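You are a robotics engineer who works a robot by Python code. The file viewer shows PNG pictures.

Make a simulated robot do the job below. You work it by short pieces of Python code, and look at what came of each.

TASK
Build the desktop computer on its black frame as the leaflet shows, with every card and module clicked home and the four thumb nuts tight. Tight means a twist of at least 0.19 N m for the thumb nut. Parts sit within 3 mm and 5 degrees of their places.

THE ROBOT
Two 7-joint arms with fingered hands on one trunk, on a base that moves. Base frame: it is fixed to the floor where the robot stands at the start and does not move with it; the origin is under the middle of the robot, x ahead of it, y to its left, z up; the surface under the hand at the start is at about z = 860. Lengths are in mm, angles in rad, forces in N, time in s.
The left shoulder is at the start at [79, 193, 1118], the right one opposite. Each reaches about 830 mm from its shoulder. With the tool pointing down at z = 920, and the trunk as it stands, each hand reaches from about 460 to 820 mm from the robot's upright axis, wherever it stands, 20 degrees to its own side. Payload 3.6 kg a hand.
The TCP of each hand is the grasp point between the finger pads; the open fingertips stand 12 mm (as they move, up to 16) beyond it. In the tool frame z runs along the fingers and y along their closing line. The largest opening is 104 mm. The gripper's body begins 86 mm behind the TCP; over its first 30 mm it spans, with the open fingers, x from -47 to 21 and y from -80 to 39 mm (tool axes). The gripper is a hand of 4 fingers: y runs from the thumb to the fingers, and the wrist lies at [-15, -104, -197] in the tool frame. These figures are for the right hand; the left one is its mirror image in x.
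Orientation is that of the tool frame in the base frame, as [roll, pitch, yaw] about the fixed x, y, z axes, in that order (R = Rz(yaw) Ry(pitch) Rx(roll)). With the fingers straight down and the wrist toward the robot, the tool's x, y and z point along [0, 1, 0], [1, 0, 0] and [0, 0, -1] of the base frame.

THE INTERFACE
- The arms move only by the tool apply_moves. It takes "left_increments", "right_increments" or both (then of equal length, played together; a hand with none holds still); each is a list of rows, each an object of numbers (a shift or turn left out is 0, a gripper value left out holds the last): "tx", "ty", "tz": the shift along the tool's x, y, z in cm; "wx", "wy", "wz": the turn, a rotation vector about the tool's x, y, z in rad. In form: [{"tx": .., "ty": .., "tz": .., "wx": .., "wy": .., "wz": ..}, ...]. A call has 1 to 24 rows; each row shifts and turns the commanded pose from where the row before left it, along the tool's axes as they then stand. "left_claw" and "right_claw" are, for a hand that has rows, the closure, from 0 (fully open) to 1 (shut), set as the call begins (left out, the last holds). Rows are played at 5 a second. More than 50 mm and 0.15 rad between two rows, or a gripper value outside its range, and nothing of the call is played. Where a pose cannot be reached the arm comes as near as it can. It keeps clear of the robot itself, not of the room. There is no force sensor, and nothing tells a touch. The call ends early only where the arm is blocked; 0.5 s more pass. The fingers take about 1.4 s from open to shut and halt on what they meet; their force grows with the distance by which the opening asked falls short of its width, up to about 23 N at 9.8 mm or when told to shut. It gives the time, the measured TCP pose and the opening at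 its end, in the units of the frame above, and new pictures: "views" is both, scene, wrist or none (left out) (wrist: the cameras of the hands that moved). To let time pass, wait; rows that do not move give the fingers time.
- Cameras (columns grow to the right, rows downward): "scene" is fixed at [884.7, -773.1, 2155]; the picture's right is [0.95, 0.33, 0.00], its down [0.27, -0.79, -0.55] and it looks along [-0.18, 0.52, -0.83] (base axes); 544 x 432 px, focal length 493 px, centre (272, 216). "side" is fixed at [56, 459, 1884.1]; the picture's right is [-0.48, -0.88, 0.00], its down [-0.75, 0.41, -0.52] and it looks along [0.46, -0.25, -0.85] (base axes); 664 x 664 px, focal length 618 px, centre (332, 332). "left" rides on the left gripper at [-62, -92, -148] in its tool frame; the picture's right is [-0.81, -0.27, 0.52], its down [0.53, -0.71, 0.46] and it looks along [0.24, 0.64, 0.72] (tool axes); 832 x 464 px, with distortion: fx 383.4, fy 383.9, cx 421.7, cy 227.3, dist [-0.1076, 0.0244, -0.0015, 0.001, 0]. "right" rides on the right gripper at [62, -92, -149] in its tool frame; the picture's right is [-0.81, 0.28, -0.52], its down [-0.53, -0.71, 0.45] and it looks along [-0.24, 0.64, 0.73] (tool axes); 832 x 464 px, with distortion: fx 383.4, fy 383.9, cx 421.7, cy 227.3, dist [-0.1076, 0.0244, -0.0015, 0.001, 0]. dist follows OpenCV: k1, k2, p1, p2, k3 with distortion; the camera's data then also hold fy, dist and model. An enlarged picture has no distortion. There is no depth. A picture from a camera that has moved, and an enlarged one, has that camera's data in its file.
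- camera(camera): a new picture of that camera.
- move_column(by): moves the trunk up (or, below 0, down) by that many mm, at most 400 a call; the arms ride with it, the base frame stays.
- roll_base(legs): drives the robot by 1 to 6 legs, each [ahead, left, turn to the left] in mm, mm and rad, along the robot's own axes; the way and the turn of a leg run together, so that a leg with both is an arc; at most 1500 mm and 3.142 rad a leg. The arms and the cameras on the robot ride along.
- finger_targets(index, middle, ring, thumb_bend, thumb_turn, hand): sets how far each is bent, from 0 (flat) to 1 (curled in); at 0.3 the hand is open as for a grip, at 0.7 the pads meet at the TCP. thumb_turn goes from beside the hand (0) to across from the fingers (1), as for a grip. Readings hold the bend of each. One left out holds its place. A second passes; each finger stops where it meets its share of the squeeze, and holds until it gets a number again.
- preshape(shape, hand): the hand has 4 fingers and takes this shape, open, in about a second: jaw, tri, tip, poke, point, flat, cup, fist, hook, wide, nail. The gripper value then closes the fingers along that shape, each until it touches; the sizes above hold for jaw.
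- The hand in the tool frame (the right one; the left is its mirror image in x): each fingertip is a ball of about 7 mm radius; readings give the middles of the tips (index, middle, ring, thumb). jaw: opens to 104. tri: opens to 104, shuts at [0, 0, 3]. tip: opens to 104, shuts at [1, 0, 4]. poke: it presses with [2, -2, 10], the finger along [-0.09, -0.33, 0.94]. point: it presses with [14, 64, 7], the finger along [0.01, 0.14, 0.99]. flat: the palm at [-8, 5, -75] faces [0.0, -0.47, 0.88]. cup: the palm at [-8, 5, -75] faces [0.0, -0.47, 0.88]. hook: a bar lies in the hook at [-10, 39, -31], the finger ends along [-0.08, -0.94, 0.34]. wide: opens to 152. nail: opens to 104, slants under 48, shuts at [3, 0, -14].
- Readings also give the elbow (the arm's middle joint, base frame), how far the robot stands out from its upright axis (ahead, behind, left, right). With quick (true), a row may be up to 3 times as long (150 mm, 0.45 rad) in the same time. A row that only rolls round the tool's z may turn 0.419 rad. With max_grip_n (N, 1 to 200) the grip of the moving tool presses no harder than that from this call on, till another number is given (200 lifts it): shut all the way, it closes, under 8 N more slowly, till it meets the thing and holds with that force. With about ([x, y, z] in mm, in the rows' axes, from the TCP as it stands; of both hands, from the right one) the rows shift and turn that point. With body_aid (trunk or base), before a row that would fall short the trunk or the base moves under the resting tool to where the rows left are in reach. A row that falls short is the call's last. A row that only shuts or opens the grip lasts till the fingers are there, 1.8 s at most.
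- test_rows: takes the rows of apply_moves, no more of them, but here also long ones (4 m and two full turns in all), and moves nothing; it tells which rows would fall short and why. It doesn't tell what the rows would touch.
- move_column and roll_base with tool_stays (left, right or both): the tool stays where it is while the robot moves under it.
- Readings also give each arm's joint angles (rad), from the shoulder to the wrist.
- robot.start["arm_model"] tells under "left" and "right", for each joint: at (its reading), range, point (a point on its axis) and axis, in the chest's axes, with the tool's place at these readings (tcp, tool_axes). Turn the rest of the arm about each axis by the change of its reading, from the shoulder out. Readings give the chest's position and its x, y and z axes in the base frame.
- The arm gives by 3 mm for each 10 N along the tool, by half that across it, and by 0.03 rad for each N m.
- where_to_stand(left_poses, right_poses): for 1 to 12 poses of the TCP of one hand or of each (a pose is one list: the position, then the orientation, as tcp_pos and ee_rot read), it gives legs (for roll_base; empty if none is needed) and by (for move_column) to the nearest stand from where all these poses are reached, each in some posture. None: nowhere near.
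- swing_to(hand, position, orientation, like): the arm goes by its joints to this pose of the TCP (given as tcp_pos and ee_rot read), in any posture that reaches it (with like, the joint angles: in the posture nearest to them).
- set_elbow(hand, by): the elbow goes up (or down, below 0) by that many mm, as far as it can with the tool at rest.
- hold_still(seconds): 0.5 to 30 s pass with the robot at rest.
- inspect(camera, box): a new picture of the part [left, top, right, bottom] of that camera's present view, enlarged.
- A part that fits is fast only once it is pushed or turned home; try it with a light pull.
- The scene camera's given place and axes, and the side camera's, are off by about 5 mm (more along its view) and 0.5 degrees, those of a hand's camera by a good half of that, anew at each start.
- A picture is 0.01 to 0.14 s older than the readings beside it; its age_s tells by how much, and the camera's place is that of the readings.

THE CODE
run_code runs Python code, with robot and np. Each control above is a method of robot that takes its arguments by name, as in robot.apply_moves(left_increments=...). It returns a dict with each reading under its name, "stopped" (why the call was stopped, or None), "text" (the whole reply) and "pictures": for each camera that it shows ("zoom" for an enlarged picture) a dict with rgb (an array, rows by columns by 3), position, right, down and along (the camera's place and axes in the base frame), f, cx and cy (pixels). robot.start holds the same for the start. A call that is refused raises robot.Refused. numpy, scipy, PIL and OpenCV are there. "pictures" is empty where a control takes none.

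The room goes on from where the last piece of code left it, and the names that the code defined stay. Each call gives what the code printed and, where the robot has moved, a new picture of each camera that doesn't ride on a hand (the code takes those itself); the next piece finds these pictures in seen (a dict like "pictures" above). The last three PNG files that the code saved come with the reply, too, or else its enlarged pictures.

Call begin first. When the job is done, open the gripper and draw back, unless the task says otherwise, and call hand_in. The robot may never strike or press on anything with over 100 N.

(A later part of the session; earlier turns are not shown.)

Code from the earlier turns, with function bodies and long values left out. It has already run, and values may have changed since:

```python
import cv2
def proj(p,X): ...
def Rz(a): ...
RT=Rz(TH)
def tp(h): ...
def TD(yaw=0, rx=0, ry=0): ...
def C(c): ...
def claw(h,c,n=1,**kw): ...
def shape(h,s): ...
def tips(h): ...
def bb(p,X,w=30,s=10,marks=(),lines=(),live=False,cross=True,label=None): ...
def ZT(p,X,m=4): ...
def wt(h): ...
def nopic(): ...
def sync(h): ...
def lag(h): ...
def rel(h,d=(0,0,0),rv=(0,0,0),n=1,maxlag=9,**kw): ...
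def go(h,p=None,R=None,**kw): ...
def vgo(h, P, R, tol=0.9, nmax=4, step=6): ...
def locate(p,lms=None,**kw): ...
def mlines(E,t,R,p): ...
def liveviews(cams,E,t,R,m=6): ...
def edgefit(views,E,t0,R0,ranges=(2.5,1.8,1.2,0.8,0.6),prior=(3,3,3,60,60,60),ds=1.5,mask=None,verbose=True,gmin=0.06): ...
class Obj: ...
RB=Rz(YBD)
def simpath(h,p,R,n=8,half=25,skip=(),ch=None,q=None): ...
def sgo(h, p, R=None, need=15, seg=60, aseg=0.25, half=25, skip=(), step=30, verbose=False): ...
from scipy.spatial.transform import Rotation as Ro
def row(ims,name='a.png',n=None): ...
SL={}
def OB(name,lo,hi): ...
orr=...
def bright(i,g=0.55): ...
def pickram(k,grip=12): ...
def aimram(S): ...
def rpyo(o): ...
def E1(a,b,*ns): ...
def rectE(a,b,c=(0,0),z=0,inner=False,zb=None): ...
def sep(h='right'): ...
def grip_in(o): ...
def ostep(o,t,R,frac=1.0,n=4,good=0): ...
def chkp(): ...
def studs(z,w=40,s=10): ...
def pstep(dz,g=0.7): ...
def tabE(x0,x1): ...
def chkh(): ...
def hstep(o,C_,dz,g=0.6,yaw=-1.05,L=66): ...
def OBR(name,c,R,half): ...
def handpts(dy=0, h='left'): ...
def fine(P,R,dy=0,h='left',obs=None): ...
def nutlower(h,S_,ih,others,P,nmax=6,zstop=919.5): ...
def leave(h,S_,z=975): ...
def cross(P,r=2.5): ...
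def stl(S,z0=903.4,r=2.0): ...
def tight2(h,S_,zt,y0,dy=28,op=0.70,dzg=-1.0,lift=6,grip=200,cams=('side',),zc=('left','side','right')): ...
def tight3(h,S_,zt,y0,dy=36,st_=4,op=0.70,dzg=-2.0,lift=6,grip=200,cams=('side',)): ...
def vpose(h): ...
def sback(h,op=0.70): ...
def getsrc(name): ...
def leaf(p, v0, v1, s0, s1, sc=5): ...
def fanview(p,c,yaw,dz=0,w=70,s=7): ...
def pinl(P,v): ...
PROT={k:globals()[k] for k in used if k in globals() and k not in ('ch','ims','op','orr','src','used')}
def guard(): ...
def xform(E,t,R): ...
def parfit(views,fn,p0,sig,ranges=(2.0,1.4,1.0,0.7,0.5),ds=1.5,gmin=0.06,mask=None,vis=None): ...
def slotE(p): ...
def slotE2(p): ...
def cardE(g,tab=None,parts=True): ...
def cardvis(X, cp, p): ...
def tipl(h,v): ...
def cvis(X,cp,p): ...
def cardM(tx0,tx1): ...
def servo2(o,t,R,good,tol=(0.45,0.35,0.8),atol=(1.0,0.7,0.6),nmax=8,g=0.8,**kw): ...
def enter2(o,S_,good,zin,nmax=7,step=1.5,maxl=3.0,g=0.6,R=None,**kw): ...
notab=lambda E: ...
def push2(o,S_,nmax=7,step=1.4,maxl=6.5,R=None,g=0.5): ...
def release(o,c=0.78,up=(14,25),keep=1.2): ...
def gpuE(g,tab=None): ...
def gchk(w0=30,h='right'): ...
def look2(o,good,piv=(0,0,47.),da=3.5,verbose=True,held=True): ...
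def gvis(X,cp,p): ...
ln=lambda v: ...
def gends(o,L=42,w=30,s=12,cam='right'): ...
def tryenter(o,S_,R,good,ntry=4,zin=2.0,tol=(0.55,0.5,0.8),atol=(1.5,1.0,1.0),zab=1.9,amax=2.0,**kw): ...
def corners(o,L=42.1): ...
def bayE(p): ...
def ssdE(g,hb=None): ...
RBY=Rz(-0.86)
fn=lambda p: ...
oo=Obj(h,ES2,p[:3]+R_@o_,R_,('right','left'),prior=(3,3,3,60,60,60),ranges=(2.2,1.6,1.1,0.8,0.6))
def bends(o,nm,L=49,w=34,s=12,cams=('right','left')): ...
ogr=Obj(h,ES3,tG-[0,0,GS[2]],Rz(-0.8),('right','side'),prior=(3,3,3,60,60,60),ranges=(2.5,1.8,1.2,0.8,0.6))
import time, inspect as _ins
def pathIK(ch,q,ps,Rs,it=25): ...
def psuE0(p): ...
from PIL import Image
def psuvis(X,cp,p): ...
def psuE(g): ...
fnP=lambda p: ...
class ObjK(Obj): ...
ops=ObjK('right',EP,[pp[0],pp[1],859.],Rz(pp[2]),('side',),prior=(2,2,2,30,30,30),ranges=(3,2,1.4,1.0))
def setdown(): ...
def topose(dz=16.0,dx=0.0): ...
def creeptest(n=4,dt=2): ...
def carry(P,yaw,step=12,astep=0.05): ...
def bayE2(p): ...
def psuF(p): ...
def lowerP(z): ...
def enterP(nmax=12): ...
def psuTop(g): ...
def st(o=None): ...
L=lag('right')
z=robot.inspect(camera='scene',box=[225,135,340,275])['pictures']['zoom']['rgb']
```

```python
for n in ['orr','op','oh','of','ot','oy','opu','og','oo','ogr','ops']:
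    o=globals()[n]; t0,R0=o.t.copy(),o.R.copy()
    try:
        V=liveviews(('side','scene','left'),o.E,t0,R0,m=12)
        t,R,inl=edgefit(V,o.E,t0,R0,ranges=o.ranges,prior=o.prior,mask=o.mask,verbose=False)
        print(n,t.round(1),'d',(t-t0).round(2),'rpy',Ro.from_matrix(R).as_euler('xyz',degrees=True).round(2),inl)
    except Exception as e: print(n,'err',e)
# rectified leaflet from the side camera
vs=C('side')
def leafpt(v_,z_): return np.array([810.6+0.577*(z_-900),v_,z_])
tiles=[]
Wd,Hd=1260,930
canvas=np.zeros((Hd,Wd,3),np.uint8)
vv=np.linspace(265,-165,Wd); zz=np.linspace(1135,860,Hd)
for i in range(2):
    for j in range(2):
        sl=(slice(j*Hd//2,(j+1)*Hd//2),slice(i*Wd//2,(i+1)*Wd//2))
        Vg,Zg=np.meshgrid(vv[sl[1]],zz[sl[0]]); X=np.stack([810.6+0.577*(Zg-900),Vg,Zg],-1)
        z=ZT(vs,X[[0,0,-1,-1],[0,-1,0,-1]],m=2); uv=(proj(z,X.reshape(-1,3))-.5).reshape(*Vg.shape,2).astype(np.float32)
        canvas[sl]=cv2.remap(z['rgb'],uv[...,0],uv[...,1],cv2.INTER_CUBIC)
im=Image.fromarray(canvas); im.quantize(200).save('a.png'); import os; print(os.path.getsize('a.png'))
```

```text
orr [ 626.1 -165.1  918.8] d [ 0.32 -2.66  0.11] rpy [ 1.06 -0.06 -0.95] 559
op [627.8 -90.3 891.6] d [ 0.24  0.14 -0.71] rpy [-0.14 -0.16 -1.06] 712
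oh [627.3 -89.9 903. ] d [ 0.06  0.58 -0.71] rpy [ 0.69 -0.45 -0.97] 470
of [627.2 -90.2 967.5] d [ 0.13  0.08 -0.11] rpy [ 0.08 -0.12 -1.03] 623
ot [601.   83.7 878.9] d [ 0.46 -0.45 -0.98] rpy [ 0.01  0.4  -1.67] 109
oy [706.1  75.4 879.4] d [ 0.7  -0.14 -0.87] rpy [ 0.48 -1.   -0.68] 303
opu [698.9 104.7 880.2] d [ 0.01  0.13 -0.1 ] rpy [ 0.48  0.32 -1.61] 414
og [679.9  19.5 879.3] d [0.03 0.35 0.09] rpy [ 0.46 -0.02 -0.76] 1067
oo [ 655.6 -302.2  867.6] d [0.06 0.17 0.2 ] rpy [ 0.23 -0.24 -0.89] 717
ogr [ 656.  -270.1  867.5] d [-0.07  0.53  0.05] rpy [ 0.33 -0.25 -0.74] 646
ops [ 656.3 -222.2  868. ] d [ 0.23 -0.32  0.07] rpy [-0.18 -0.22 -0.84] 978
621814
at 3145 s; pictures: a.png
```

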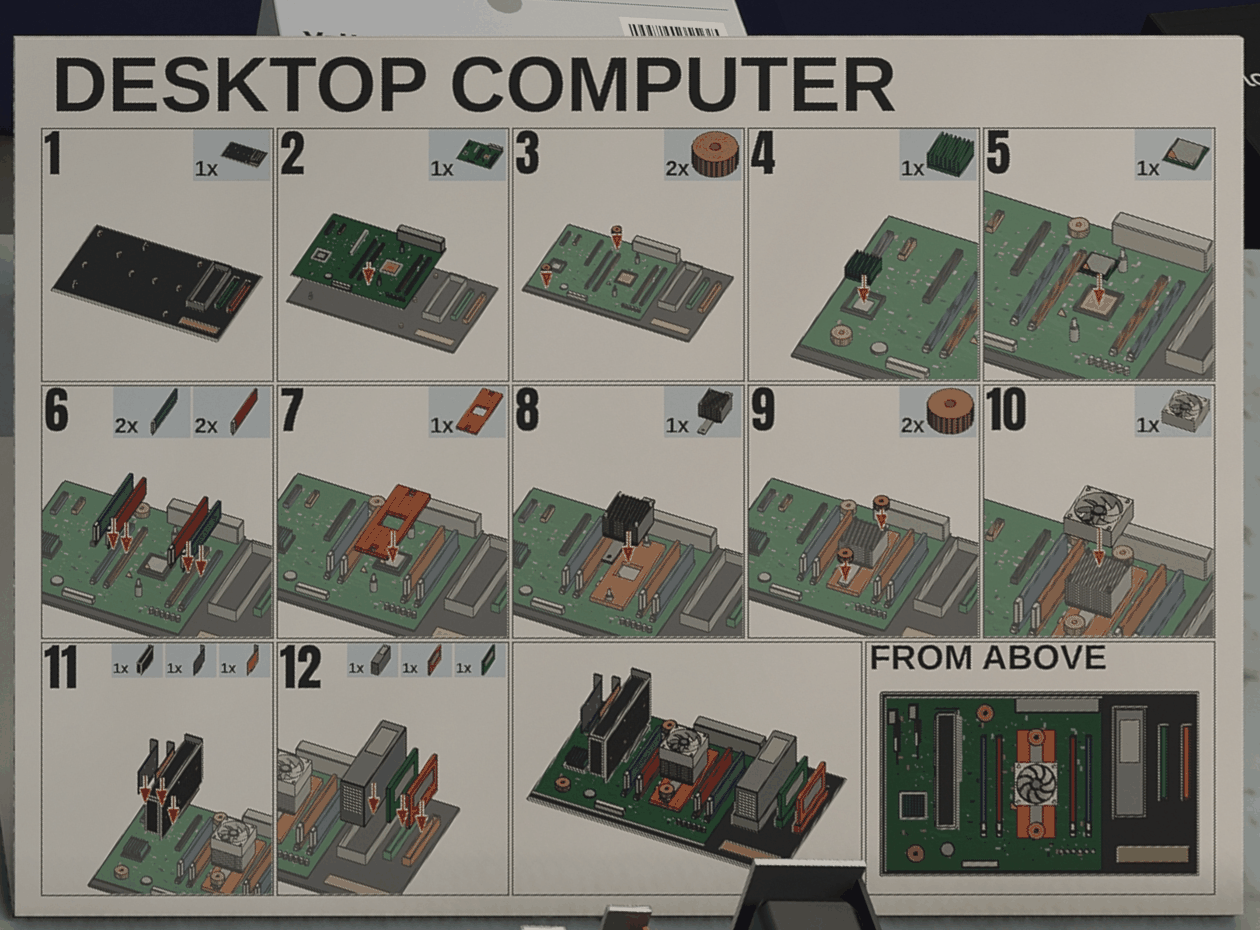

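```python
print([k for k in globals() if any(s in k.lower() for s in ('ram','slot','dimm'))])
print(orr.t.round(2), rpyo(orr).round(2), orr.mask, orr.ranges, orr.prior)
P_=np.array([e[k] for e in orr.E for k in (0,1)]); print(P_.min(0),P_.max(0),len(orr.E))
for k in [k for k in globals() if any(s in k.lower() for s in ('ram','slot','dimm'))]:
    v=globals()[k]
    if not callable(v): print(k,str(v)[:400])
V=liveviews(('side','scene','left'),orr.E,orr.t,orr.R,m=20)
row([bright(bb(v,orr.t+[0,0,-15],140,2.8,lines=mlines(orr.E,orr.t,orr.R,v),cross=False),0.7) for v in V])
```

```text
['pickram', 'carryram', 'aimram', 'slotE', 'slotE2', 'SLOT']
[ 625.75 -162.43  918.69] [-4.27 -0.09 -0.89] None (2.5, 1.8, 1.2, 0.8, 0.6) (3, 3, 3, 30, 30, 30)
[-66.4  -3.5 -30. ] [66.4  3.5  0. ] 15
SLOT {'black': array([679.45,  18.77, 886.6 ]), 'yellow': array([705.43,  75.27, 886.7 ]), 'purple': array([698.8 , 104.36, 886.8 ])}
at 3145 s; pictures: a.png
```

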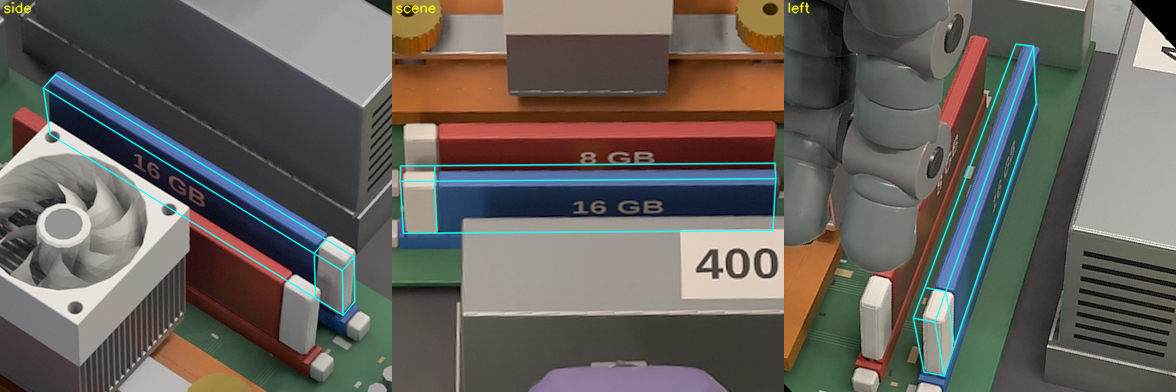

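```python
print(sgo('left',[480,-60,1030],TD(0)))
print(sgo('right',[560,-330,1080],TD(89)))
RAMV=[-164.3,-146.3,-34.3,-16.3]
RF={}
for v_ in RAMV:
    t0=np.array([626+(v_+164)*0.015,v_,918.7]); best=None
    V=liveviews(('side','scene','left'),orr.E,t0,RBY,m=14)
    for dv in (-3,0,3):
        r_=edgefit(V,orr.E,t0+[0,dv,0],RBY,ranges=(2.0,1.4,1.0,0.7,0.6),prior=(3,3,3,60,30,30),verbose=False)
        if best is None or r_[2]>best[2]: best=r_
    RF[v_]=best; print(best[0].round(2),Ro.from_matrix(best[1]).as_euler('xyz',degrees=True).round(2),best[2])
vl=locate(C('left'))
ims=[]
for c_ in (-155,-25):
    ims.append(bright(bb(vl,np.array([570,c_,900.]),70,7.5,live=True,lines=sum([mlines(orr.E,b[0],b[1],vl) for b in RF.values()],[]),cross=False),0.7))
row(ims)
Image.fromarray(vl['rgb']).save('b.png')
```

```text
(67, 'hsink', 27)
(137, 'parts', 27)
[ 626.07 -165.35  918.84] [ 4.27 -0.11 -0.89] 422
[ 626.35 -144.68  919.31] [-0.51 -0.01 -0.93] 407
[628.24 -38.45 918.88] [ 1.46 -0.1  -1.16] 607
[628.58 -15.63 919.39] [-3.18 -0.1  -1.06] 505
at 3149 s; pictures: scene, side, a.png, b.png
```

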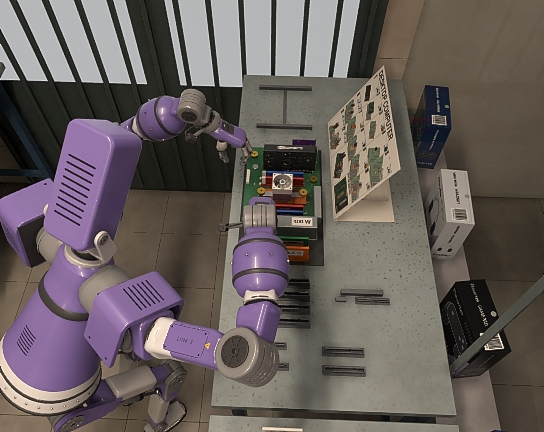

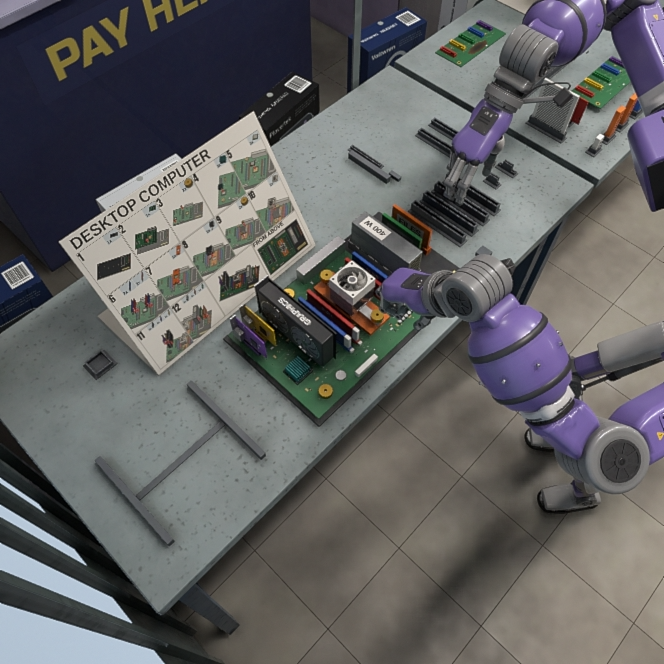

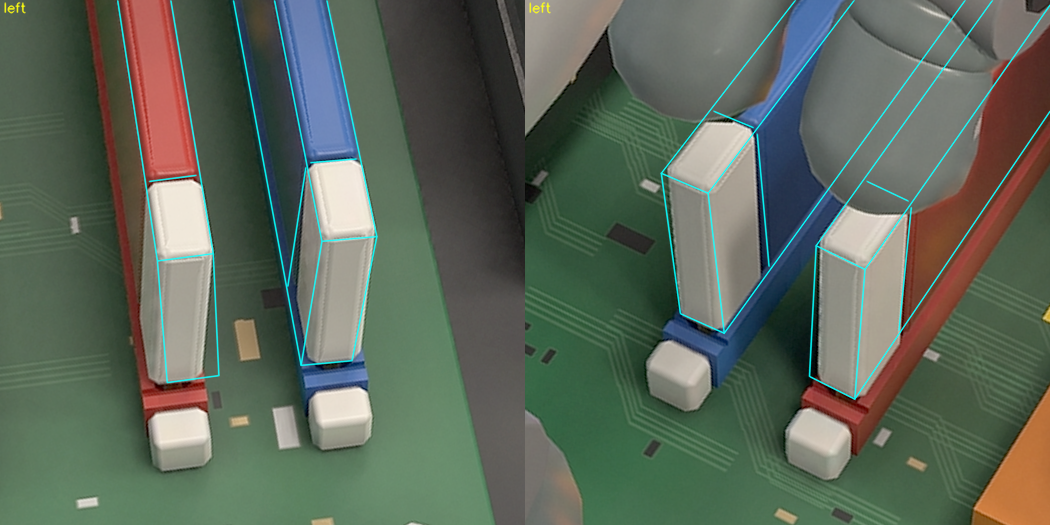

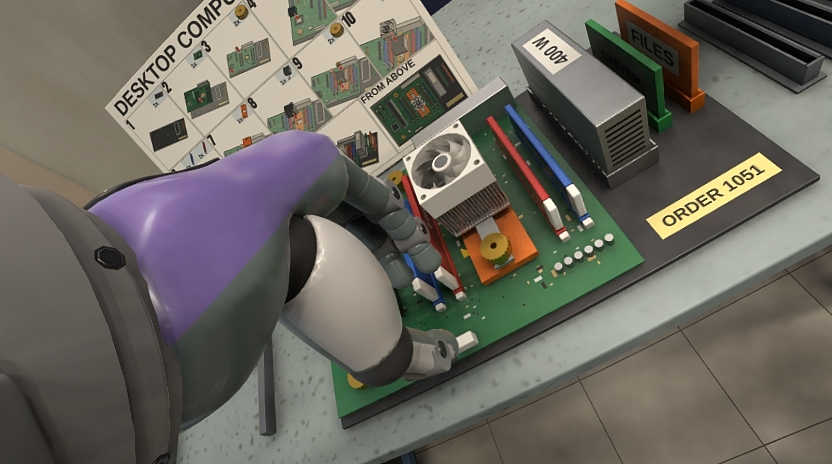

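```python
def rect_u(view,u0,v0,z0,wv=16,wz=24,s=14,grid=True):
    n1,n2=int(2*wv*s),int(2*wz*s); vv=v0+wv-(np.arange(n1)+.5)/s; zz=z0+wz-(np.arange(n2)+.5)/s
    Vg,Zg=np.meshgrid(vv,zz); X=np.stack([u0+0.015*(Vg-v0),Vg,Zg],-1)
    z=ZT(view,X[[0,0,-1,-1],[0,-1,0,-1]],m=3); uv=(proj(z,X.reshape(-1,3))-.5).reshape(*Vg.shape,2).astype(np.float32)
    im=cv2.remap(z['rgb'],uv[...,0],uv[...,1],cv2.INTER_CUBIC).copy(); raw=im.copy()
    if grid:
        for k in range(int(np.ceil((v0-wv)/2)*2),int(v0+wv)+1,2):
            x=int((v0+wv-k)*s); 
            for y0 in range(0,n2,70): cv2.line(im,(x,y0),(x,y0+(14 if k%10==0 else 5)),(255,255,0) if k%10==0 else (0,255,255),1)
            if k%10==0: cv2.putText(im,str(k),(x-16,28),0,0.42,(255,255,0),1)
    return im,raw,vv,zz
vl=locate(C('left')); print(vl['position'].round(1))
ims=[]; RAW=[]
for v_,u_ in ((-14.6,561.9),(-37.4,561.6),(-143.7,559.9),(-164.3,559.6)):
    im,raw,vv,zz=rect_u(vl,u_,v_,899,wv=10,wz=26,s=13); ims.append(im); RAW.append((raw,vv,zz))
Image.fromarray(np.hstack(ims)).save('a.png')
```

```text
[ 390.5 -125.  1180.1]
at 3149 s; pictures: a.png
```

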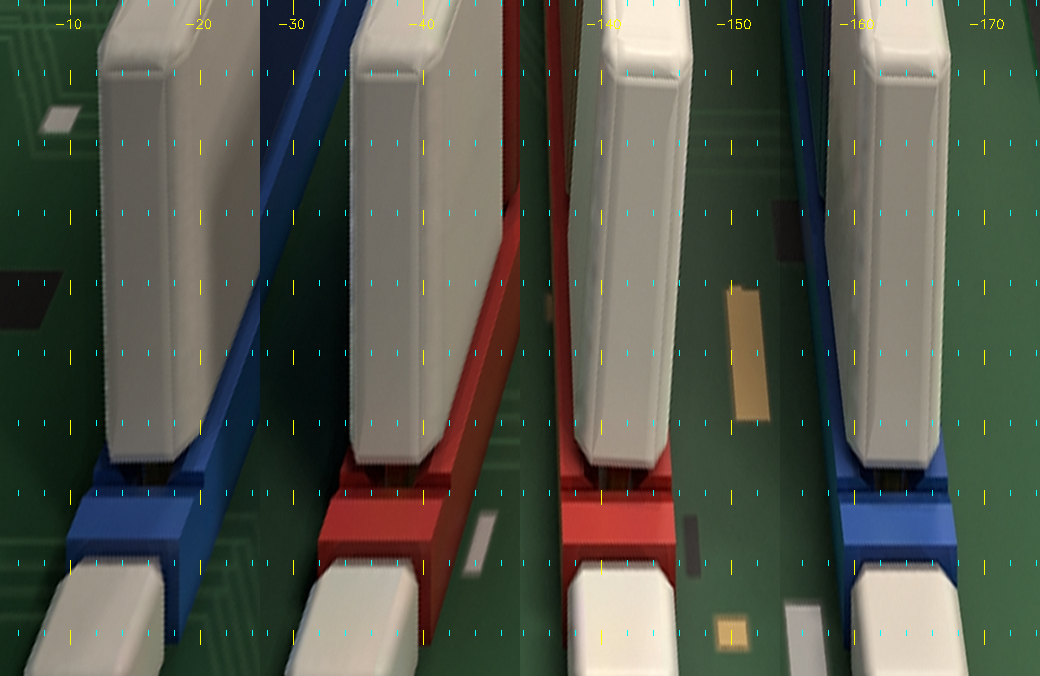

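```python
fs=[(k,v) for k,v in globals().items() if callable(v) and hasattr(v,'__code__') and not k.startswith('_')]
def fno(v):
    import re
    m=re.findall(r'\d+',v.__code__.co_filename); return int(m[-1]) if m else -1
L_=sorted([(fno(v),k) for k,v in fs]); print(L_)
print(pickram.__code__.co_filename)
nopic()
```

```text
[(2, 'save'), (3, 'cam'), (3, 'onz'), (3, 'pose'), (3, 'proj'), (3, 'ray'), (3, 'tri'), (3, 'upd'), (3, 'zoom'), (5, 'Rx'), (5, 'Ry'), (5, 'Rz'), (5, 'down'), (5, 'rows_to'), (7, 'zoomto'), (9, 'B'), (9, 'T'), (10, 'Dn'), (10, 'P6'), (10, 'eul'), (11, 'chest'), (11, 'fk'), (12, 'base'), (12, 'baseT'), (12, 'drive'), (12, 'tp'), (13, 'TD'), (13, 'least_squares'), (13, 'reach'), (13, 'sheet'), (13, 'snap'), (15, 'handmask'), (15, 'ortho'), (15, 'subpix'), (15, 'tracks_for'), (16, 'BA'), (16, 'corr'), (17, 'C'), (17, 'Z'), (17, 'toT'), (17, 'top'), (19, 'gray'), (19, 'matchLM'), (19, 'patch'), (20, 'claw'), (20, 'shape'), (20, 'tips'), (21, 'lookpos'), (21, 'vcam'), (22, 'CH'), (22, 'FK'), (22, 'IK'), (22, 'chT'), (22, 'qnow'), (22, 'rod'), (23, 'bb'), (23, 'bbax'), (23, 'bbtri'), (23, 'circ'), (23, 'rect'), (24, 'ZT'), (28, 'both'), (28, 'wt'), (29, 'bT'), (29, 'boardpose'), (29, 'bviews'), (29, 'inB'), (30, 'nopic'), (32, 'bservo'), (36, 'bbz'), (36, 'yawrange'), (38, 'goldtop'), (41, 'hole'), (41, 'outB'), (41, 'trip'), (44, 'go'), (44, 'lag'), (44, 'play'), (44, 'rel'), (44, 'sync'), (46, 'turn'), (49, 'ik_path'), (52, 'circ3'), (52, 'nutlines'), (57, 'vgo'), (58, 'nutservo'), (58, 'setboard'), (60, 'roll'), (60, 'yawof'), (61, 'nutz'), (61, 'stroke'), (63, 'ang'), (63, 'nutangle'), (64, 'ribs'), (64, 'warp'), (65, 'tighten'), (65, 'vyaw'), (68, 'picknut'), (70, 'nutdown'), (70, 'nutpos'), (70, 'rtrip'), (71, 'rundown'), (74, 'quad'), (75, 'bbray'),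 (75, 'boxlines'), (75, 'fitbox'), (79, 'MG'), (79, 'MT'), (79, 'boxedges'), (79, 'edgefit'), (79, 'hsvmask'), (79, 'liveviews'), (79, 'locate'), (79, 'mlines'), (79, 'ringedges'), (79, 'show'), (79, 'visedges'), (84, 'best_post'), (84, 'nullwalk'), (84, 'sdbox'), (84, 'sdpoly'), (87, 'cl'), (89, 'drive_ok'), (89, 'park'), (89, 'sdrive'), (89, 'sgo'), (89, 'simpath'), (90, 'cone'), (91, 'torso_clear'), (94, 'elbow'), (101, 'vline'), (102, 'clear'), (102, 'evalx'), (103, 'Rof'), (103, 'ev'), (108, 'report'), (110, 'spheres'), (111, 'fgo'), (114, 'cpuview'), (114, 'drag'), (114, 'opta'), (115, 'cpufind'), (116, 'pull'), (119, 'touchdown'), (122, 'chk'), (128, 'pnp'), (132, 'pnpbb'), (133, 'two'), (134, 'row'), (138, 'T3'), (140, 'OB'), (147, 'wait'), (150, 'ends'), (156, 'refit'), (157, 'bright'), (158, 'rlook'), (161, 'pickram'), (162, 'carryram'), (163, 'aimram'), (164, 'bottom'), (164, 'endz'), (164, 'enter'), (164, 'rlook2'), (164, 'rpyo'), (165, 'pushhome'), (168, 'letgo'), (170, 'wide'), (171, 'E1'), (172, 'lookm'), (172, 'servom'), (186, 'rectE'), (193, 'sep'), (200, 'chkp'), (200, 'grip_in'), (200, 'ostep'), (202, 'studs'), (204, 'pstep'), (213, 'tabE'), (215, 'chkh'), (218, 'hstep'), (220, 'OBR'), (224, 'fine'), (224, 'handpts'), (228, 'nutlower'), (231, 'leave'), (237, 'cross'), (238, 'stl'), (243, 'tight2'), (256, 'tight3'), (258, 'sback'), (258, 'vpose'), (266, 'getsrc'), (268, 'leaf'), (270, 'fanview'), (272, 'pinl'), (275, 'guard'), (294, 'f'), (294, 'parfit'), (294, 'slotE'), (294, 'xform'), (295, 'slotE2'), (302, 'cardE'), (302, 'cardvis'), (303, 'tipl'), (310, 'cvis'), (311, 'cardM'), (311, 'servo2'), (312, 'enter2'), (313, 'notab'), (313, 'push2'), (314, 'release'), (334, 'gpuE'), (341, 'gchk'), (343, 'look2'), (346, 'gvis'), (346, 'ln'), (347, 'gends'),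 (348, 'tryenter'), (349, 'corners'), (355, 'bayE'), (357, 'ssdE'), (362, 'bends'), (362, 'fn'), (376, 'pathIK'), (379, 'psuE0'), (380, 'psuvis'), (384, 'fnP'), (384, 'psuE'), (388, 'creeptest'), (388, 'setdown'), (388, 'topose'), (392, 'carry'), (394, 'bayE2'), (395, 'lowerP'), (395, 'psuF'), (397, 'enterP'), (398, 'psuTop'), (400, 'st'), (404, 'leafpt'), (407, 'rect_u')]
code161
at 3149 s; pictures: none, as the robot has not moved
```

```python
import linecache
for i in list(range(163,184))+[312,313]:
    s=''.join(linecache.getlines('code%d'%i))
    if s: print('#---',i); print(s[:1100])
nopic()
```

```text
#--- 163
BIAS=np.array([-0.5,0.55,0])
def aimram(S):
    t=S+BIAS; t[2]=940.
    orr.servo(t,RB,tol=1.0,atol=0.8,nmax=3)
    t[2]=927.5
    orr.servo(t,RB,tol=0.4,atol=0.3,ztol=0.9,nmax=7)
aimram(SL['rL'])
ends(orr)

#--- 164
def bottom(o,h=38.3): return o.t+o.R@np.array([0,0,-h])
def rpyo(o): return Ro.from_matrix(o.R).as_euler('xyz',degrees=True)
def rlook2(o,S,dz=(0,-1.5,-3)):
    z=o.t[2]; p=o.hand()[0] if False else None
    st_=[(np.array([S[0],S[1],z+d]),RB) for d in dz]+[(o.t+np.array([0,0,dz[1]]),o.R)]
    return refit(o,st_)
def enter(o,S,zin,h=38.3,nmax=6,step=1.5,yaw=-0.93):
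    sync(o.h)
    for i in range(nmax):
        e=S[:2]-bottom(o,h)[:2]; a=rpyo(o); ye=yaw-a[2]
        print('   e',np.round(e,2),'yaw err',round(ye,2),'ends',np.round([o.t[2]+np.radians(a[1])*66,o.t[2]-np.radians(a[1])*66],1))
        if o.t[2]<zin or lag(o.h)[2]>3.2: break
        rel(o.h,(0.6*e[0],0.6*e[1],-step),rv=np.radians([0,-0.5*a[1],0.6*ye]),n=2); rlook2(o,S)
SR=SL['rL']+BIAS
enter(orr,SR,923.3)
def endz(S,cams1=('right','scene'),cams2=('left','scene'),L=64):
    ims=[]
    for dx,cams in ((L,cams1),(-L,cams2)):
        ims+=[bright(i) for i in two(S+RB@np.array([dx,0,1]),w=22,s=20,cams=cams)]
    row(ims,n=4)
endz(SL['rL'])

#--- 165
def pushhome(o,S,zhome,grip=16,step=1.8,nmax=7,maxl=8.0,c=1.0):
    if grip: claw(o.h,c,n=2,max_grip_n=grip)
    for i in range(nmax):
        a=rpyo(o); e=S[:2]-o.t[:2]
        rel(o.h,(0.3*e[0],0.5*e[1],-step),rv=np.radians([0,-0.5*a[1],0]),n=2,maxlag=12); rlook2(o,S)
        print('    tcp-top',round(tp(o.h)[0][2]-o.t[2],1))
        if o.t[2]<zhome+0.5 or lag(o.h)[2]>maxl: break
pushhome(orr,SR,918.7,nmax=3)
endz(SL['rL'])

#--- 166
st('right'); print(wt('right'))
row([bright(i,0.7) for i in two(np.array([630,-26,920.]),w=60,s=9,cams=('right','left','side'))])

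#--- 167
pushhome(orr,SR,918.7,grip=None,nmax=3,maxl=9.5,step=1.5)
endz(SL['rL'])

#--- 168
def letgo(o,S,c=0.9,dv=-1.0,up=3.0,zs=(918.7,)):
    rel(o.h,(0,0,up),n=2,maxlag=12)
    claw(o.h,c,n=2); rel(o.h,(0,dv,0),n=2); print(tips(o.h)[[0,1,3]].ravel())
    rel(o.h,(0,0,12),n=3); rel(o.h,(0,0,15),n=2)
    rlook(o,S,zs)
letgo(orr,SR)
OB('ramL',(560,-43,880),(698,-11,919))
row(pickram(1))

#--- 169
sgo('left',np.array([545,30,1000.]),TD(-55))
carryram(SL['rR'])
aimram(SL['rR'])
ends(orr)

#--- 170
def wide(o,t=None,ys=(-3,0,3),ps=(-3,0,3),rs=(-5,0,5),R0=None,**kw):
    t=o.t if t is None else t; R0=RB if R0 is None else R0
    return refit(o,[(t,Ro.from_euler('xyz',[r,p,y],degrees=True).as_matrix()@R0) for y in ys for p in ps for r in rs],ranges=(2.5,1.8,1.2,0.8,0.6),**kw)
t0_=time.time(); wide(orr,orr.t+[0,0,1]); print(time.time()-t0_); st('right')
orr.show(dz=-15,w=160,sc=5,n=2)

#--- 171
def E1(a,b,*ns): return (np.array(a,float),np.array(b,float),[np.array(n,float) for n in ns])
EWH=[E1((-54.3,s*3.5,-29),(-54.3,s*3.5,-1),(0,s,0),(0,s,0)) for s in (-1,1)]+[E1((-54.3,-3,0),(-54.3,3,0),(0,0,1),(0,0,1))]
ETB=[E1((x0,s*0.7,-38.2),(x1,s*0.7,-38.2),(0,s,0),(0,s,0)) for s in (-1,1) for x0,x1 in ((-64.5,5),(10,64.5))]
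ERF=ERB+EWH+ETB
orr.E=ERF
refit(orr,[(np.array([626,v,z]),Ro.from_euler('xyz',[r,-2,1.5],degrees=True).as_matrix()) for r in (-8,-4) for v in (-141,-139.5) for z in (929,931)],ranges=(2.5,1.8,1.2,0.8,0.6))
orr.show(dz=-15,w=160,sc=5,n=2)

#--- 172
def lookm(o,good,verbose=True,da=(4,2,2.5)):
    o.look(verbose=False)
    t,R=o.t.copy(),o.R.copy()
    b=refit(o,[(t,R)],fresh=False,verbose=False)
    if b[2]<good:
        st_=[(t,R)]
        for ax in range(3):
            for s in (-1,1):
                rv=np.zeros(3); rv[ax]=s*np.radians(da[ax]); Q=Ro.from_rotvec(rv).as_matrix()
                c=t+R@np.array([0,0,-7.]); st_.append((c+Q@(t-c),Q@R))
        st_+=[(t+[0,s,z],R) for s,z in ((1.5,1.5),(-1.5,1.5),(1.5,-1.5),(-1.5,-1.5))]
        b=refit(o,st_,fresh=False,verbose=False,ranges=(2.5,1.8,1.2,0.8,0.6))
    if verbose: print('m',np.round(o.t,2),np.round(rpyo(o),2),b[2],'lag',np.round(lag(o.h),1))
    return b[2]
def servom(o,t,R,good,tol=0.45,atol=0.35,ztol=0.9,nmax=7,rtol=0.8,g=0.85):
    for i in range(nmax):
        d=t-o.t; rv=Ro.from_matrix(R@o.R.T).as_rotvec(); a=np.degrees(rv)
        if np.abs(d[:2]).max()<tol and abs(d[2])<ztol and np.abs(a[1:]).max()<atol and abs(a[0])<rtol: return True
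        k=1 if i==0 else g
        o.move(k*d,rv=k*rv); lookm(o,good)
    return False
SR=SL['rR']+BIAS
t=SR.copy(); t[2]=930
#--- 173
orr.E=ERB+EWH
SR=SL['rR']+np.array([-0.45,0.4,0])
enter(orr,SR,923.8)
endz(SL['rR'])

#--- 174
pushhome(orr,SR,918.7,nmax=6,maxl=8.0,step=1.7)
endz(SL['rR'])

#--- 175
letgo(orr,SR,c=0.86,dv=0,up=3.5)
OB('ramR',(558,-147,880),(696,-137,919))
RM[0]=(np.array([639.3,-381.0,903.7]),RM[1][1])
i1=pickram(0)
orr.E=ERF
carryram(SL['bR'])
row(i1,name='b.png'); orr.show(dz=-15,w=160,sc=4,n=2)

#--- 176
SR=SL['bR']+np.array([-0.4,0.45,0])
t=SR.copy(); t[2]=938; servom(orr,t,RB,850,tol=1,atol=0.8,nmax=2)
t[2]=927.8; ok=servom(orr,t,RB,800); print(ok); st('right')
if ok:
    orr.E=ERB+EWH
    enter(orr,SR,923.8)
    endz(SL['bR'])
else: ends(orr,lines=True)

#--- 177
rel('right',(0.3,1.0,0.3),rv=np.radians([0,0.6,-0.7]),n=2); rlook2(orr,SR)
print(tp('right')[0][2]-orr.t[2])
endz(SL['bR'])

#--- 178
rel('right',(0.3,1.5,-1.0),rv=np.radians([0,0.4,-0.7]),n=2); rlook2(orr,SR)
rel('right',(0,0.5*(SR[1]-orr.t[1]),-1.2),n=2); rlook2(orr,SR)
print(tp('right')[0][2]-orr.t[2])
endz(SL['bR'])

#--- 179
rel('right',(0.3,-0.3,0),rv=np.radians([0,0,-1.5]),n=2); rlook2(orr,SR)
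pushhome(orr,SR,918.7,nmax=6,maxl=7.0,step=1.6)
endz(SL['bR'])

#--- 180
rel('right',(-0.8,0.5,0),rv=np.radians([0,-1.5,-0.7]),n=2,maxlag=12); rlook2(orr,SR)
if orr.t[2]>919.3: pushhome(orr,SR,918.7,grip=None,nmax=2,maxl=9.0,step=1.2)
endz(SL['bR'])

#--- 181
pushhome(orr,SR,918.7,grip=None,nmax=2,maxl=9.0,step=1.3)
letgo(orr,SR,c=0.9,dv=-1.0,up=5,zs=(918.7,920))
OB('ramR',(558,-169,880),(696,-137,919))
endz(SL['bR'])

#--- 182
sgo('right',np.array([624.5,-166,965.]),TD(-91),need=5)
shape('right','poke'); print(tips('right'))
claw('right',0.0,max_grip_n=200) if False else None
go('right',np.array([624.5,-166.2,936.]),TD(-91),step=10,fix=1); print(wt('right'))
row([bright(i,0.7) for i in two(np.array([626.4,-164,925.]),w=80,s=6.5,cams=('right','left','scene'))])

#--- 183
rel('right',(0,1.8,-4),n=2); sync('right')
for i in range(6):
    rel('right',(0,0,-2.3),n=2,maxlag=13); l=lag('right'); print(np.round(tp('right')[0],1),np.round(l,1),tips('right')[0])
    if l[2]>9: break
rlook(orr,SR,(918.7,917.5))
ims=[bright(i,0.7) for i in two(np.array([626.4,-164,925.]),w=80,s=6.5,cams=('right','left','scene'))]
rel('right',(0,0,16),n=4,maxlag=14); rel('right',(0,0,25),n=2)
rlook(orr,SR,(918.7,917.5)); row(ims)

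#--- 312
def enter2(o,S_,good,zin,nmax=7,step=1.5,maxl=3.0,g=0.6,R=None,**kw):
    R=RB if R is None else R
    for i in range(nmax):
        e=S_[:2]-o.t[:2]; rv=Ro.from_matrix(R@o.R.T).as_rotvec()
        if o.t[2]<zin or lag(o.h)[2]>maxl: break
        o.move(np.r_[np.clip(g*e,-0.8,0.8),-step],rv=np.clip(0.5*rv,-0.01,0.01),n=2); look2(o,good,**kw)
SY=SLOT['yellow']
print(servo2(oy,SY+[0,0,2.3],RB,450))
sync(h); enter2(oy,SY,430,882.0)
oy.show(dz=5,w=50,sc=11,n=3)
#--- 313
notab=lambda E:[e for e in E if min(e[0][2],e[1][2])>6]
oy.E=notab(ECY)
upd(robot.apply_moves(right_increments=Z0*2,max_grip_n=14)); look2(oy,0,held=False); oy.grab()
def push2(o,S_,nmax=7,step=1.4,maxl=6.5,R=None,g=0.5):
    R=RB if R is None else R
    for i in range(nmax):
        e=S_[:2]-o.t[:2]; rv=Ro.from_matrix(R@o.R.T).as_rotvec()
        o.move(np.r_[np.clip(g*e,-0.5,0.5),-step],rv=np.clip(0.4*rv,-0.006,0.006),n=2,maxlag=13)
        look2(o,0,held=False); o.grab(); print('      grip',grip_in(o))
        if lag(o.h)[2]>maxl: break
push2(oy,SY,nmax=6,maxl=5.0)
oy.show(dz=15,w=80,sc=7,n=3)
at 3149 s; pictures: none, as the robot has not moved
```

```python
print(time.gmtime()[3:5]); print(SL, RB.round(4))
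def endlean(view,S_,ret=False):
    # lean of the white end block from an end-on picture: edges of its outline at several heights
    u0=S_[0]-66.4; v0=S_[1]+66.4*0.0162
    im,raw,vv,zz=rect_u(view,u0,v0,903,wv=9,wz=20,s=12,grid=True)
    g=cv2.GaussianBlur(np.log(raw.astype(np.float32).mean(2)+12),(0,0),1.2); gx=np.zeros_like(g); gx[:,1:-1]=g[:,2:]-g[:,:-2]
    rows_=np.nonzero((zz>892)&(zz<915))[0]; best=[]
    for a in np.arange(-6,6.01,0.05):
        sh=-(zz[rows_]-903)*np.tan(np.radians(a))*12
        M=np.stack([np.interp(np.arange(g.shape[1])+s_,np.arange(g.shape[1]),gx[r_]) for r_,s_ in zip(rows_[::4],sh[::4])])
        m=M.mean(0)[np.abs(vv-v0)<5.5]; best.append((np.sum(m**2),a))
    a=max(best)[1]   # >0: top toward v+
    return (a,im) if ret else a
vl=locate(C('left'))
for k in SL: print(k, round(endlean(vl,SL[k]),2), round(endlean(C('side'),SL[k]),2))
nopic()
```

```text
(10, 4)
{'bL': array([629.421, -16.507, 886.76 ]), 'rL': array([629.028, -38.409, 886.75 ]), 'rR': array([ 627.374, -142.399,  886.622]), 'bR': array([ 626.994, -164.305,  886.6  ])} [[ 1.     0.017  0.   ]
 [-0.017  1.    -0.   ]
 [-0.     0.     1.   ]]
bL 1.3 1.2
rL -0.0 -0.0
rR -3.9 0.95
bR -1.7 6.0
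at 3149 s; pictures: none, as the robot has not moved
```

```python
print(sgo('right',[600,-450,1060],TD(89)))
shape('left','tip'); r=claw('left',0.9,n=6,max_grip_n=15); sync('left'); print(tips('left').round(1), r['left_bend'])
out,q_=simpath('left',np.array([627,-164.3,990.]),TD(-1)); print([(round(o[0]),o[1],round(o[3]),round(o[4],2)) for o in out],q_.round(2))
out,q_=simpath('left',np.array([627,-164.3,930.]),TD(-1),q=q_); print([(round(o[0]),o[1],round(o[3]),round(o[4],2)) for o in out],q_.round(2))
print(sgo('left',[540,-150,1020],TD(-1)))
vs=C('side'); vc=C('scene'); vr=locate(C('right'))
P_=tp('left')[0]+[0,0,25]
row([bright(bb(v,P_,130,2.9,live=True,marks=list(wt('left')),cross=False),0.8) for v in (vs,vc,vr)])
```

```text
(158, 'ossd', 27)
[[ -0.8  11.9   2.6]
 [  9.   -4.3 -47. ]
 [ 24.6  -7.9 -55. ]
 [  0.3 -13.1   3.5]] [0.65, 0.93, 0.95, 0.66, 1.0]
[(58, 'hsink', 0, np.float64(0.52)), (52, 'hsink', 0, np.float64(0.54)), (47, 'hsink', 0, np.float64(0.57)), (42, 'hsink', 0, np.float64(0.59)), (37, 'hsink', 0, np.float64(0.61)), (36, 'hsink', 0, np.float64(0.6)), (38, 'hsink', 0, np.float64(0.54)), (44, 'hsink', 0, np.float64(0.48))] [ 1.99  0.08 -1.08  1.16  1.13 -1.31  0.18]
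[(40, 'hsink', 0, np.float64(0.48)), (37, 'hsink', 0, np.float64(0.49)), (31, 'hsink', 0, np.float64(0.49)), (24, 'hsink', 0, np.float64(0.5)), (18, 'hsink', 0, np.float64(0.5)), (13, 'hsink', 0, np.float64(0.5)), (8, 'hsink', 0, np.float64(0.51)), (7, 'hsink', 0, np.float64(0.51))] [ 1.9   0.11 -1.16  1.19  1.09 -1.21  0.19]
(59, 'hsink', 27)
at 3157 s; pictures: scene, side, a.png
```

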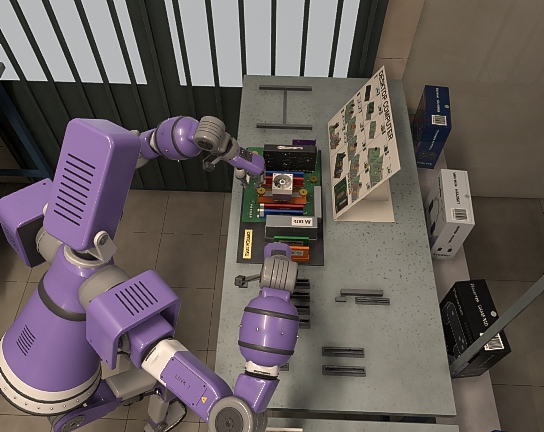

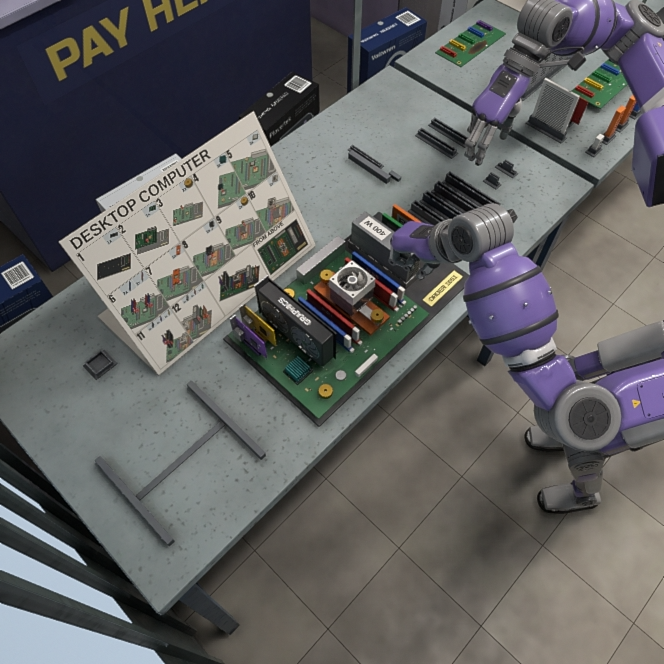

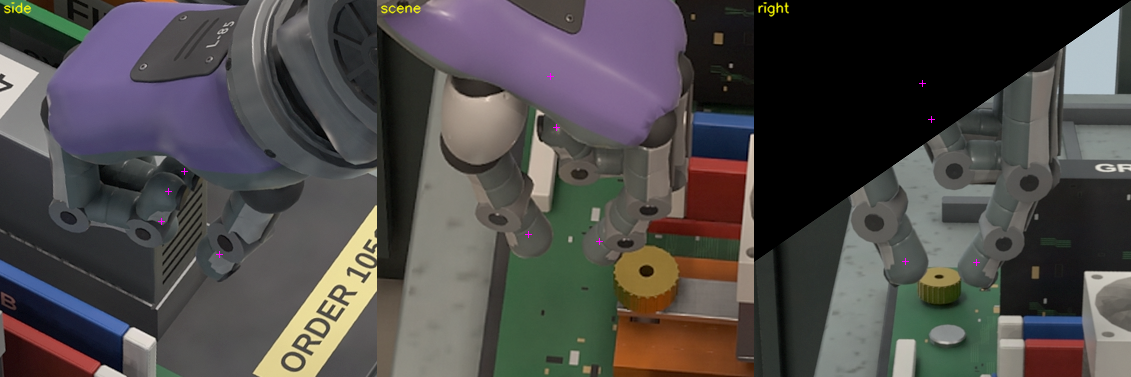

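```python
ETOP=[e for e in orr.E if min(e[0][2],e[1][2])>-0.5]; print(len(ETOP))
def ramtop(k,cams,t=None,verbose=True):
    t0=np.array([SL[k][0]-0.9,SL[k][1],918.9]) if t is None else t
    V=liveviews(cams,ETOP,t0,RB,m=12); out=[]
    r_=edgefit(V,ETOP,t0,RB,ranges=(2.0,1.4,1.0,0.7,0.6),prior=(1,3,1,1,3,3),verbose=False)
    if verbose: print(k,'top',r_[0].round(2),'dv',round(r_[0][1]-SL[k][1],2),Ro.from_matrix(r_[1]).as_euler('xyz',degrees=True).round(2),r_[2])
    return r_[0],V
print(sgo('left',[622,-164.5,1000],TD(-1)))
go('left',np.array([624,-165.2,960.]),TD(-1),step=12)
vgo('left',[624,-165.2,942.],TD(-1),tol=0.8)
print(vpose('left')[0].round(1), tp('left')[0].round(1))
tb,V=ramtop('bR',('left','scene'),t=np.array([626.1,-165.3,918.9]))
vs=C('side')
row([bright(bb(v,np.array([622,-164,935.]),120,3.1,live=True,lines=mlines(ETOP,tb,RB,v),cross=False),0.8) for v in (vs,C('scene'),locate(C('left')))])
```

```text
5
(50, 'hsink', 27)
[ 623.9 -165.3  941.9] [ 624.2 -165.6  942.2]
bR top [ 626.42 -164.56  917.97] dv -0.25 [-0.    0.01 -0.93] 299
at 3162 s; pictures: scene, side, a.png
```

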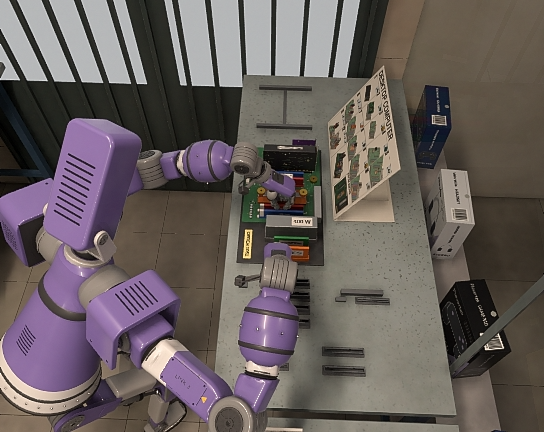

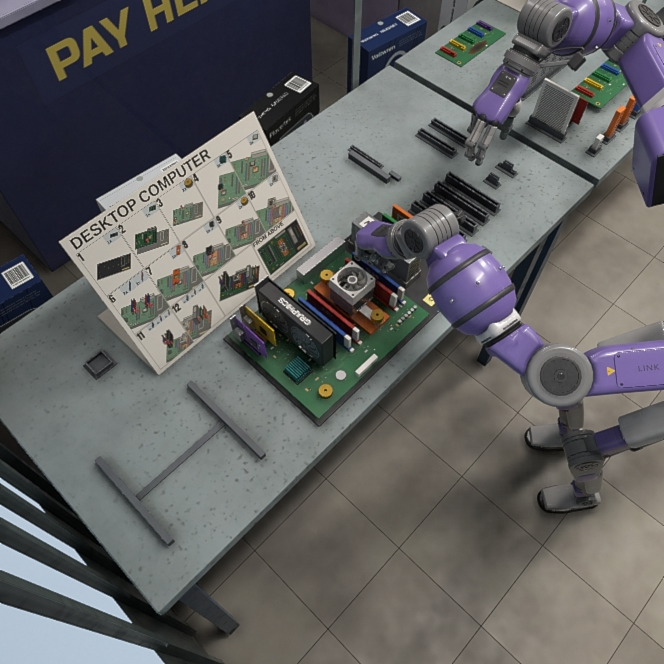

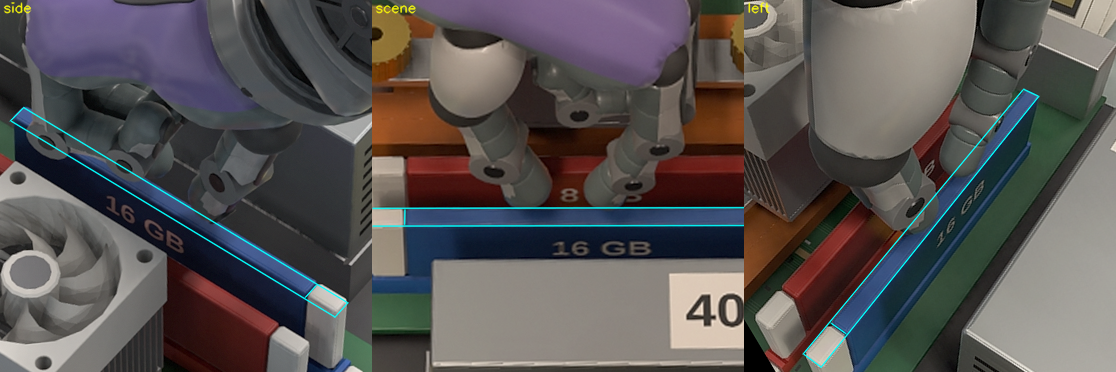

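```python
RC=('left','scene','side')
def rstat(k,h_='left'):
    t,V=ramtop(k,RC,t=RT[k],verbose=False); RT[k]=t; P_=vpose(h_)[0]
    print(k,'top dv %.2f z %.2f'%(t[1]-SL[k][1],t[2]),'| tcp dv %.2f z %.1f'%(P_[1]-SL[k][1],P_[2]),'lag',lag(h_).round(1),'tips x',tips(h_)[[0,3],0].round(1)); return t
RT={'bR':np.array([626.1,-165.3,918.9])}
rstat('bR')
vgo('left',[624,RT['bR'][1],932.5],TD(-1),tol=0.6); rstat('bR')
for i in range(5):
    rel('left',(0,0,-1.3),n=2); rstat('bR')
    if lag('left')[2]>1.4: break
for dv in (1.0,1.0,1.0,-1.0,-1.0):
    rel('left',(0,dv,0),n=2); rstat('bR')
nopic()
```

```text
Traceback (most recent call last):
  File "code79", line 31, in liveviews
    return [ZT(locate(C(c)) if c in HM else C(c),cs,m=1) for c in cams]
                      ~^^^
  File "code17", line 10, in C
    p=toT(corr(cam(c),CAL[c])); p['cam']=c
  File "code17", line 6, in toT
    for k in ['position','right','down','along']: q[k]=T(p[k])
                                                       ~^^^^^^
  File "code9", line 6, in T
    def T(X): return np.array(X,float)@RT
                     ~~~~~~~~~~~~~~~~~^~~
ValueError: matmul: Input operand 1 does not have enough dimensions (has 0, gufunc core with signature (n?,k),(k,m?)->(n?,m?) requires 1)
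at 3162 s; pictures: none, as the robot has not moved
```

```python
TOPS=RT
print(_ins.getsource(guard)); 
import re
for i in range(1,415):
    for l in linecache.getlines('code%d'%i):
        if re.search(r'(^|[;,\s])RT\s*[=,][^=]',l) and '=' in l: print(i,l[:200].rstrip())
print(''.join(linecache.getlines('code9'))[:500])
nopic()
```

```text
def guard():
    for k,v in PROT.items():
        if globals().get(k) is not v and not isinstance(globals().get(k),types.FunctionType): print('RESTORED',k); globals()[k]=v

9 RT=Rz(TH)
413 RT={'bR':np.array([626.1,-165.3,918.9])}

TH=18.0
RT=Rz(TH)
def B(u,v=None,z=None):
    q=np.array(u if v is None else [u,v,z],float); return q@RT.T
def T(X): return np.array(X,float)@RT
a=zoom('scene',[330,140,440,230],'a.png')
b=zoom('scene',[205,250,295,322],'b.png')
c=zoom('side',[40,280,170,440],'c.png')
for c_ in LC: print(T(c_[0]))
at 3162 s; pictures: none, as the robot has not moved
```

```python
guard(); RT=Rz(18.0) if not isinstance(RT,np.ndarray) else RT
print(RT.round(4), tp('left')[0].round(1), [k for k in ('RC','TOPS','ETOP','SP','GP') if k in PROT])
assert np.allclose(RT,Rz(18.0))
def rstat(k,h_='left'):
    t,V=ramtop(k,('left' if h_=='left' else 'right','scene','side'),t=TOPS[k],verbose=False); TOPS[k]=t; P_=vpose(h_)[0]
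    print(k,'top dv %.2f z %.2f'%(t[1]-SL[k][1],t[2]),'| tcp dv %.2f z %.1f'%(P_[1]-SL[k][1],P_[2]),'lag',lag(h_).round(1),'tips x',tips(h_)[[0,3],0].round(1)); return t
rstat('bR')
vgo('left',[624,TOPS['bR'][1],932.5],TD(-1),tol=0.6); rstat('bR')
for i in range(5):
    rel('left',(0,0,-1.3),n=2); rstat('bR')
    if lag('left')[2]>1.4: break
for dv in (1.0,1.0,1.0,-1.0,-1.0):
    rel('left',(0,dv,0),n=2); rstat('bR')
nopic()
```

```text
RESTORED RT
RESTORED gl
[[ 0.951 -0.309  0.   ]
 [ 0.309  0.951  0.   ]
 [ 0.     0.     1.   ]] [ 624.2 -165.6  942.2] []
bR top dv -1.15 z 919.36 | tcp dv -1.03 z 941.9 lag [0. 0. 0.] tips x [-0.8  0.3]
bR top dv -1.29 z 918.53 | tcp dv -1.54 z 932.4 lag [0. 0. 0.] tips x [-0.8 -0.7]
bR top dv -1.38 z 918.51 | tcp dv -2.66 z 932.7 lag [-1.4 -0.5  4.1] tips x [-0.9 -0.1]
bR top dv -1.08 z 918.49 | tcp dv -1.34 z 933.3 lag [-0.3 -0.6  2.4] tips x [ 0.1 -1. ]
bR top dv -1.02 z 918.49 | tcp dv -0.83 z 933.1 lag [ 0.9 -1.6  1.6] tips x [-0.4  1.5]
bR top dv -0.17 z 918.53 | tcp dv -0.14 z 933.5 lag [ 2.2 -0.7  3. ] tips x [-0.3  1.6]
bR top dv -0.11 z 918.60 | tcp dv -0.07 z 933.5 lag [2.1 0.4 3. ] tips x [-0.3  1.6]
bR top dv -1.46 z 918.42 | tcp dv -1.84 z 933.4 lag [ 2.1 -1.8  2.3] tips x [0.2 1.6]
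at 3170 s; pictures: scene, side
```

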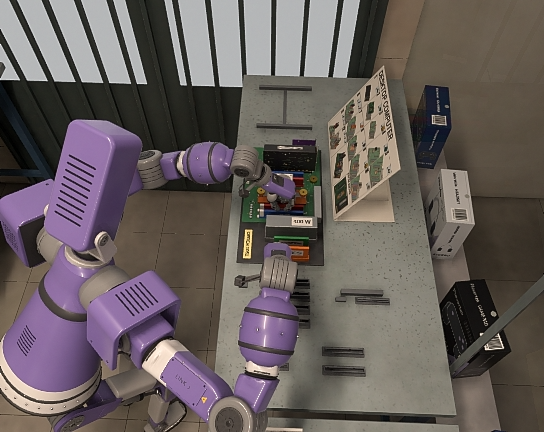

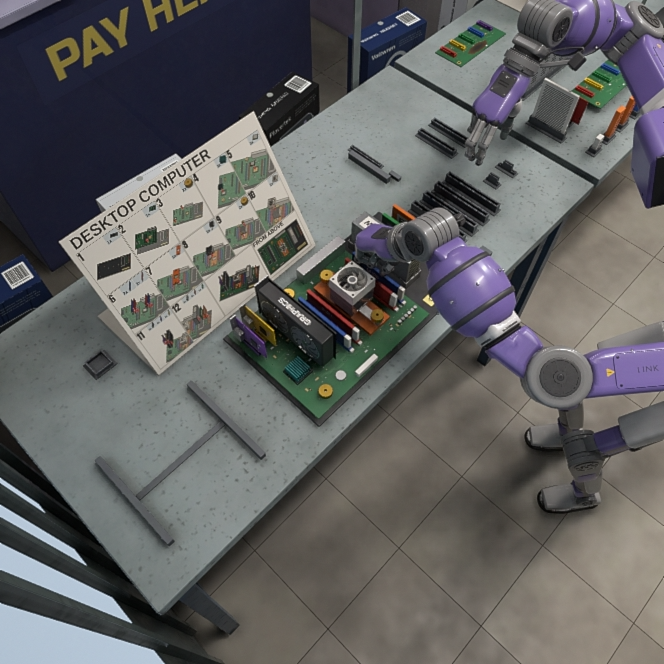

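```python
def rpress(k,h_='left',maxl=9.0,step=1.5,nmax=10,g=0.7):
    for i in range(nmax):
        e=SL[k][1]-TOPS[k][1]; L=lag(h_)
        dz=-step if abs(e)<0.8 else -0.3
        rel(h_,(0.3*L[0],np.clip(g*e,-1.0,1.0),dz),n=2,maxlag=15); rstat(k,h_)
        if lag(h_)[2]>maxl: break
rpress('bR')
nopic()
```

```text
bR top dv -1.58 z 918.44 | tcp dv -0.46 z 933.2 lag [-0.1 -1.1  3.9] tips x [-0.9 -0.1]
bR top dv -0.99 z 918.54 | tcp dv 0.81 z 932.6 lag [-0.2  0.1  2.7] tips x [-0.6 -0.9]
bR top dv -0.59 z 918.55 | tcp dv 1.08 z 933.1 lag [-0.  -0.3  3.4] tips x [-1.6  0.1]
bR top dv 0.42 z 918.82 | tcp dv 2.11 z 932.8 lag [ 0.  -1.5  5.3] tips x [-1.1 -0.2]
bR top dv 0.33 z 918.45 | tcp dv 1.42 z 933.3 lag [-1.  -1.1  7. ] tips x [-0.4 -0.2]
bR top dv -1.03 z 918.47 | tcp dv 0.03 z 932.9 lag [ 1.1 -1.9  8.9] tips x [-0.4 -0.5]
bR top dv -1.00 z 918.40 | tcp dv 0.14 z 933.0 lag [ 1.1 -2.3  9.3] tips x [-0.8 -0.5]
at 3175 s; pictures: scene, side
```

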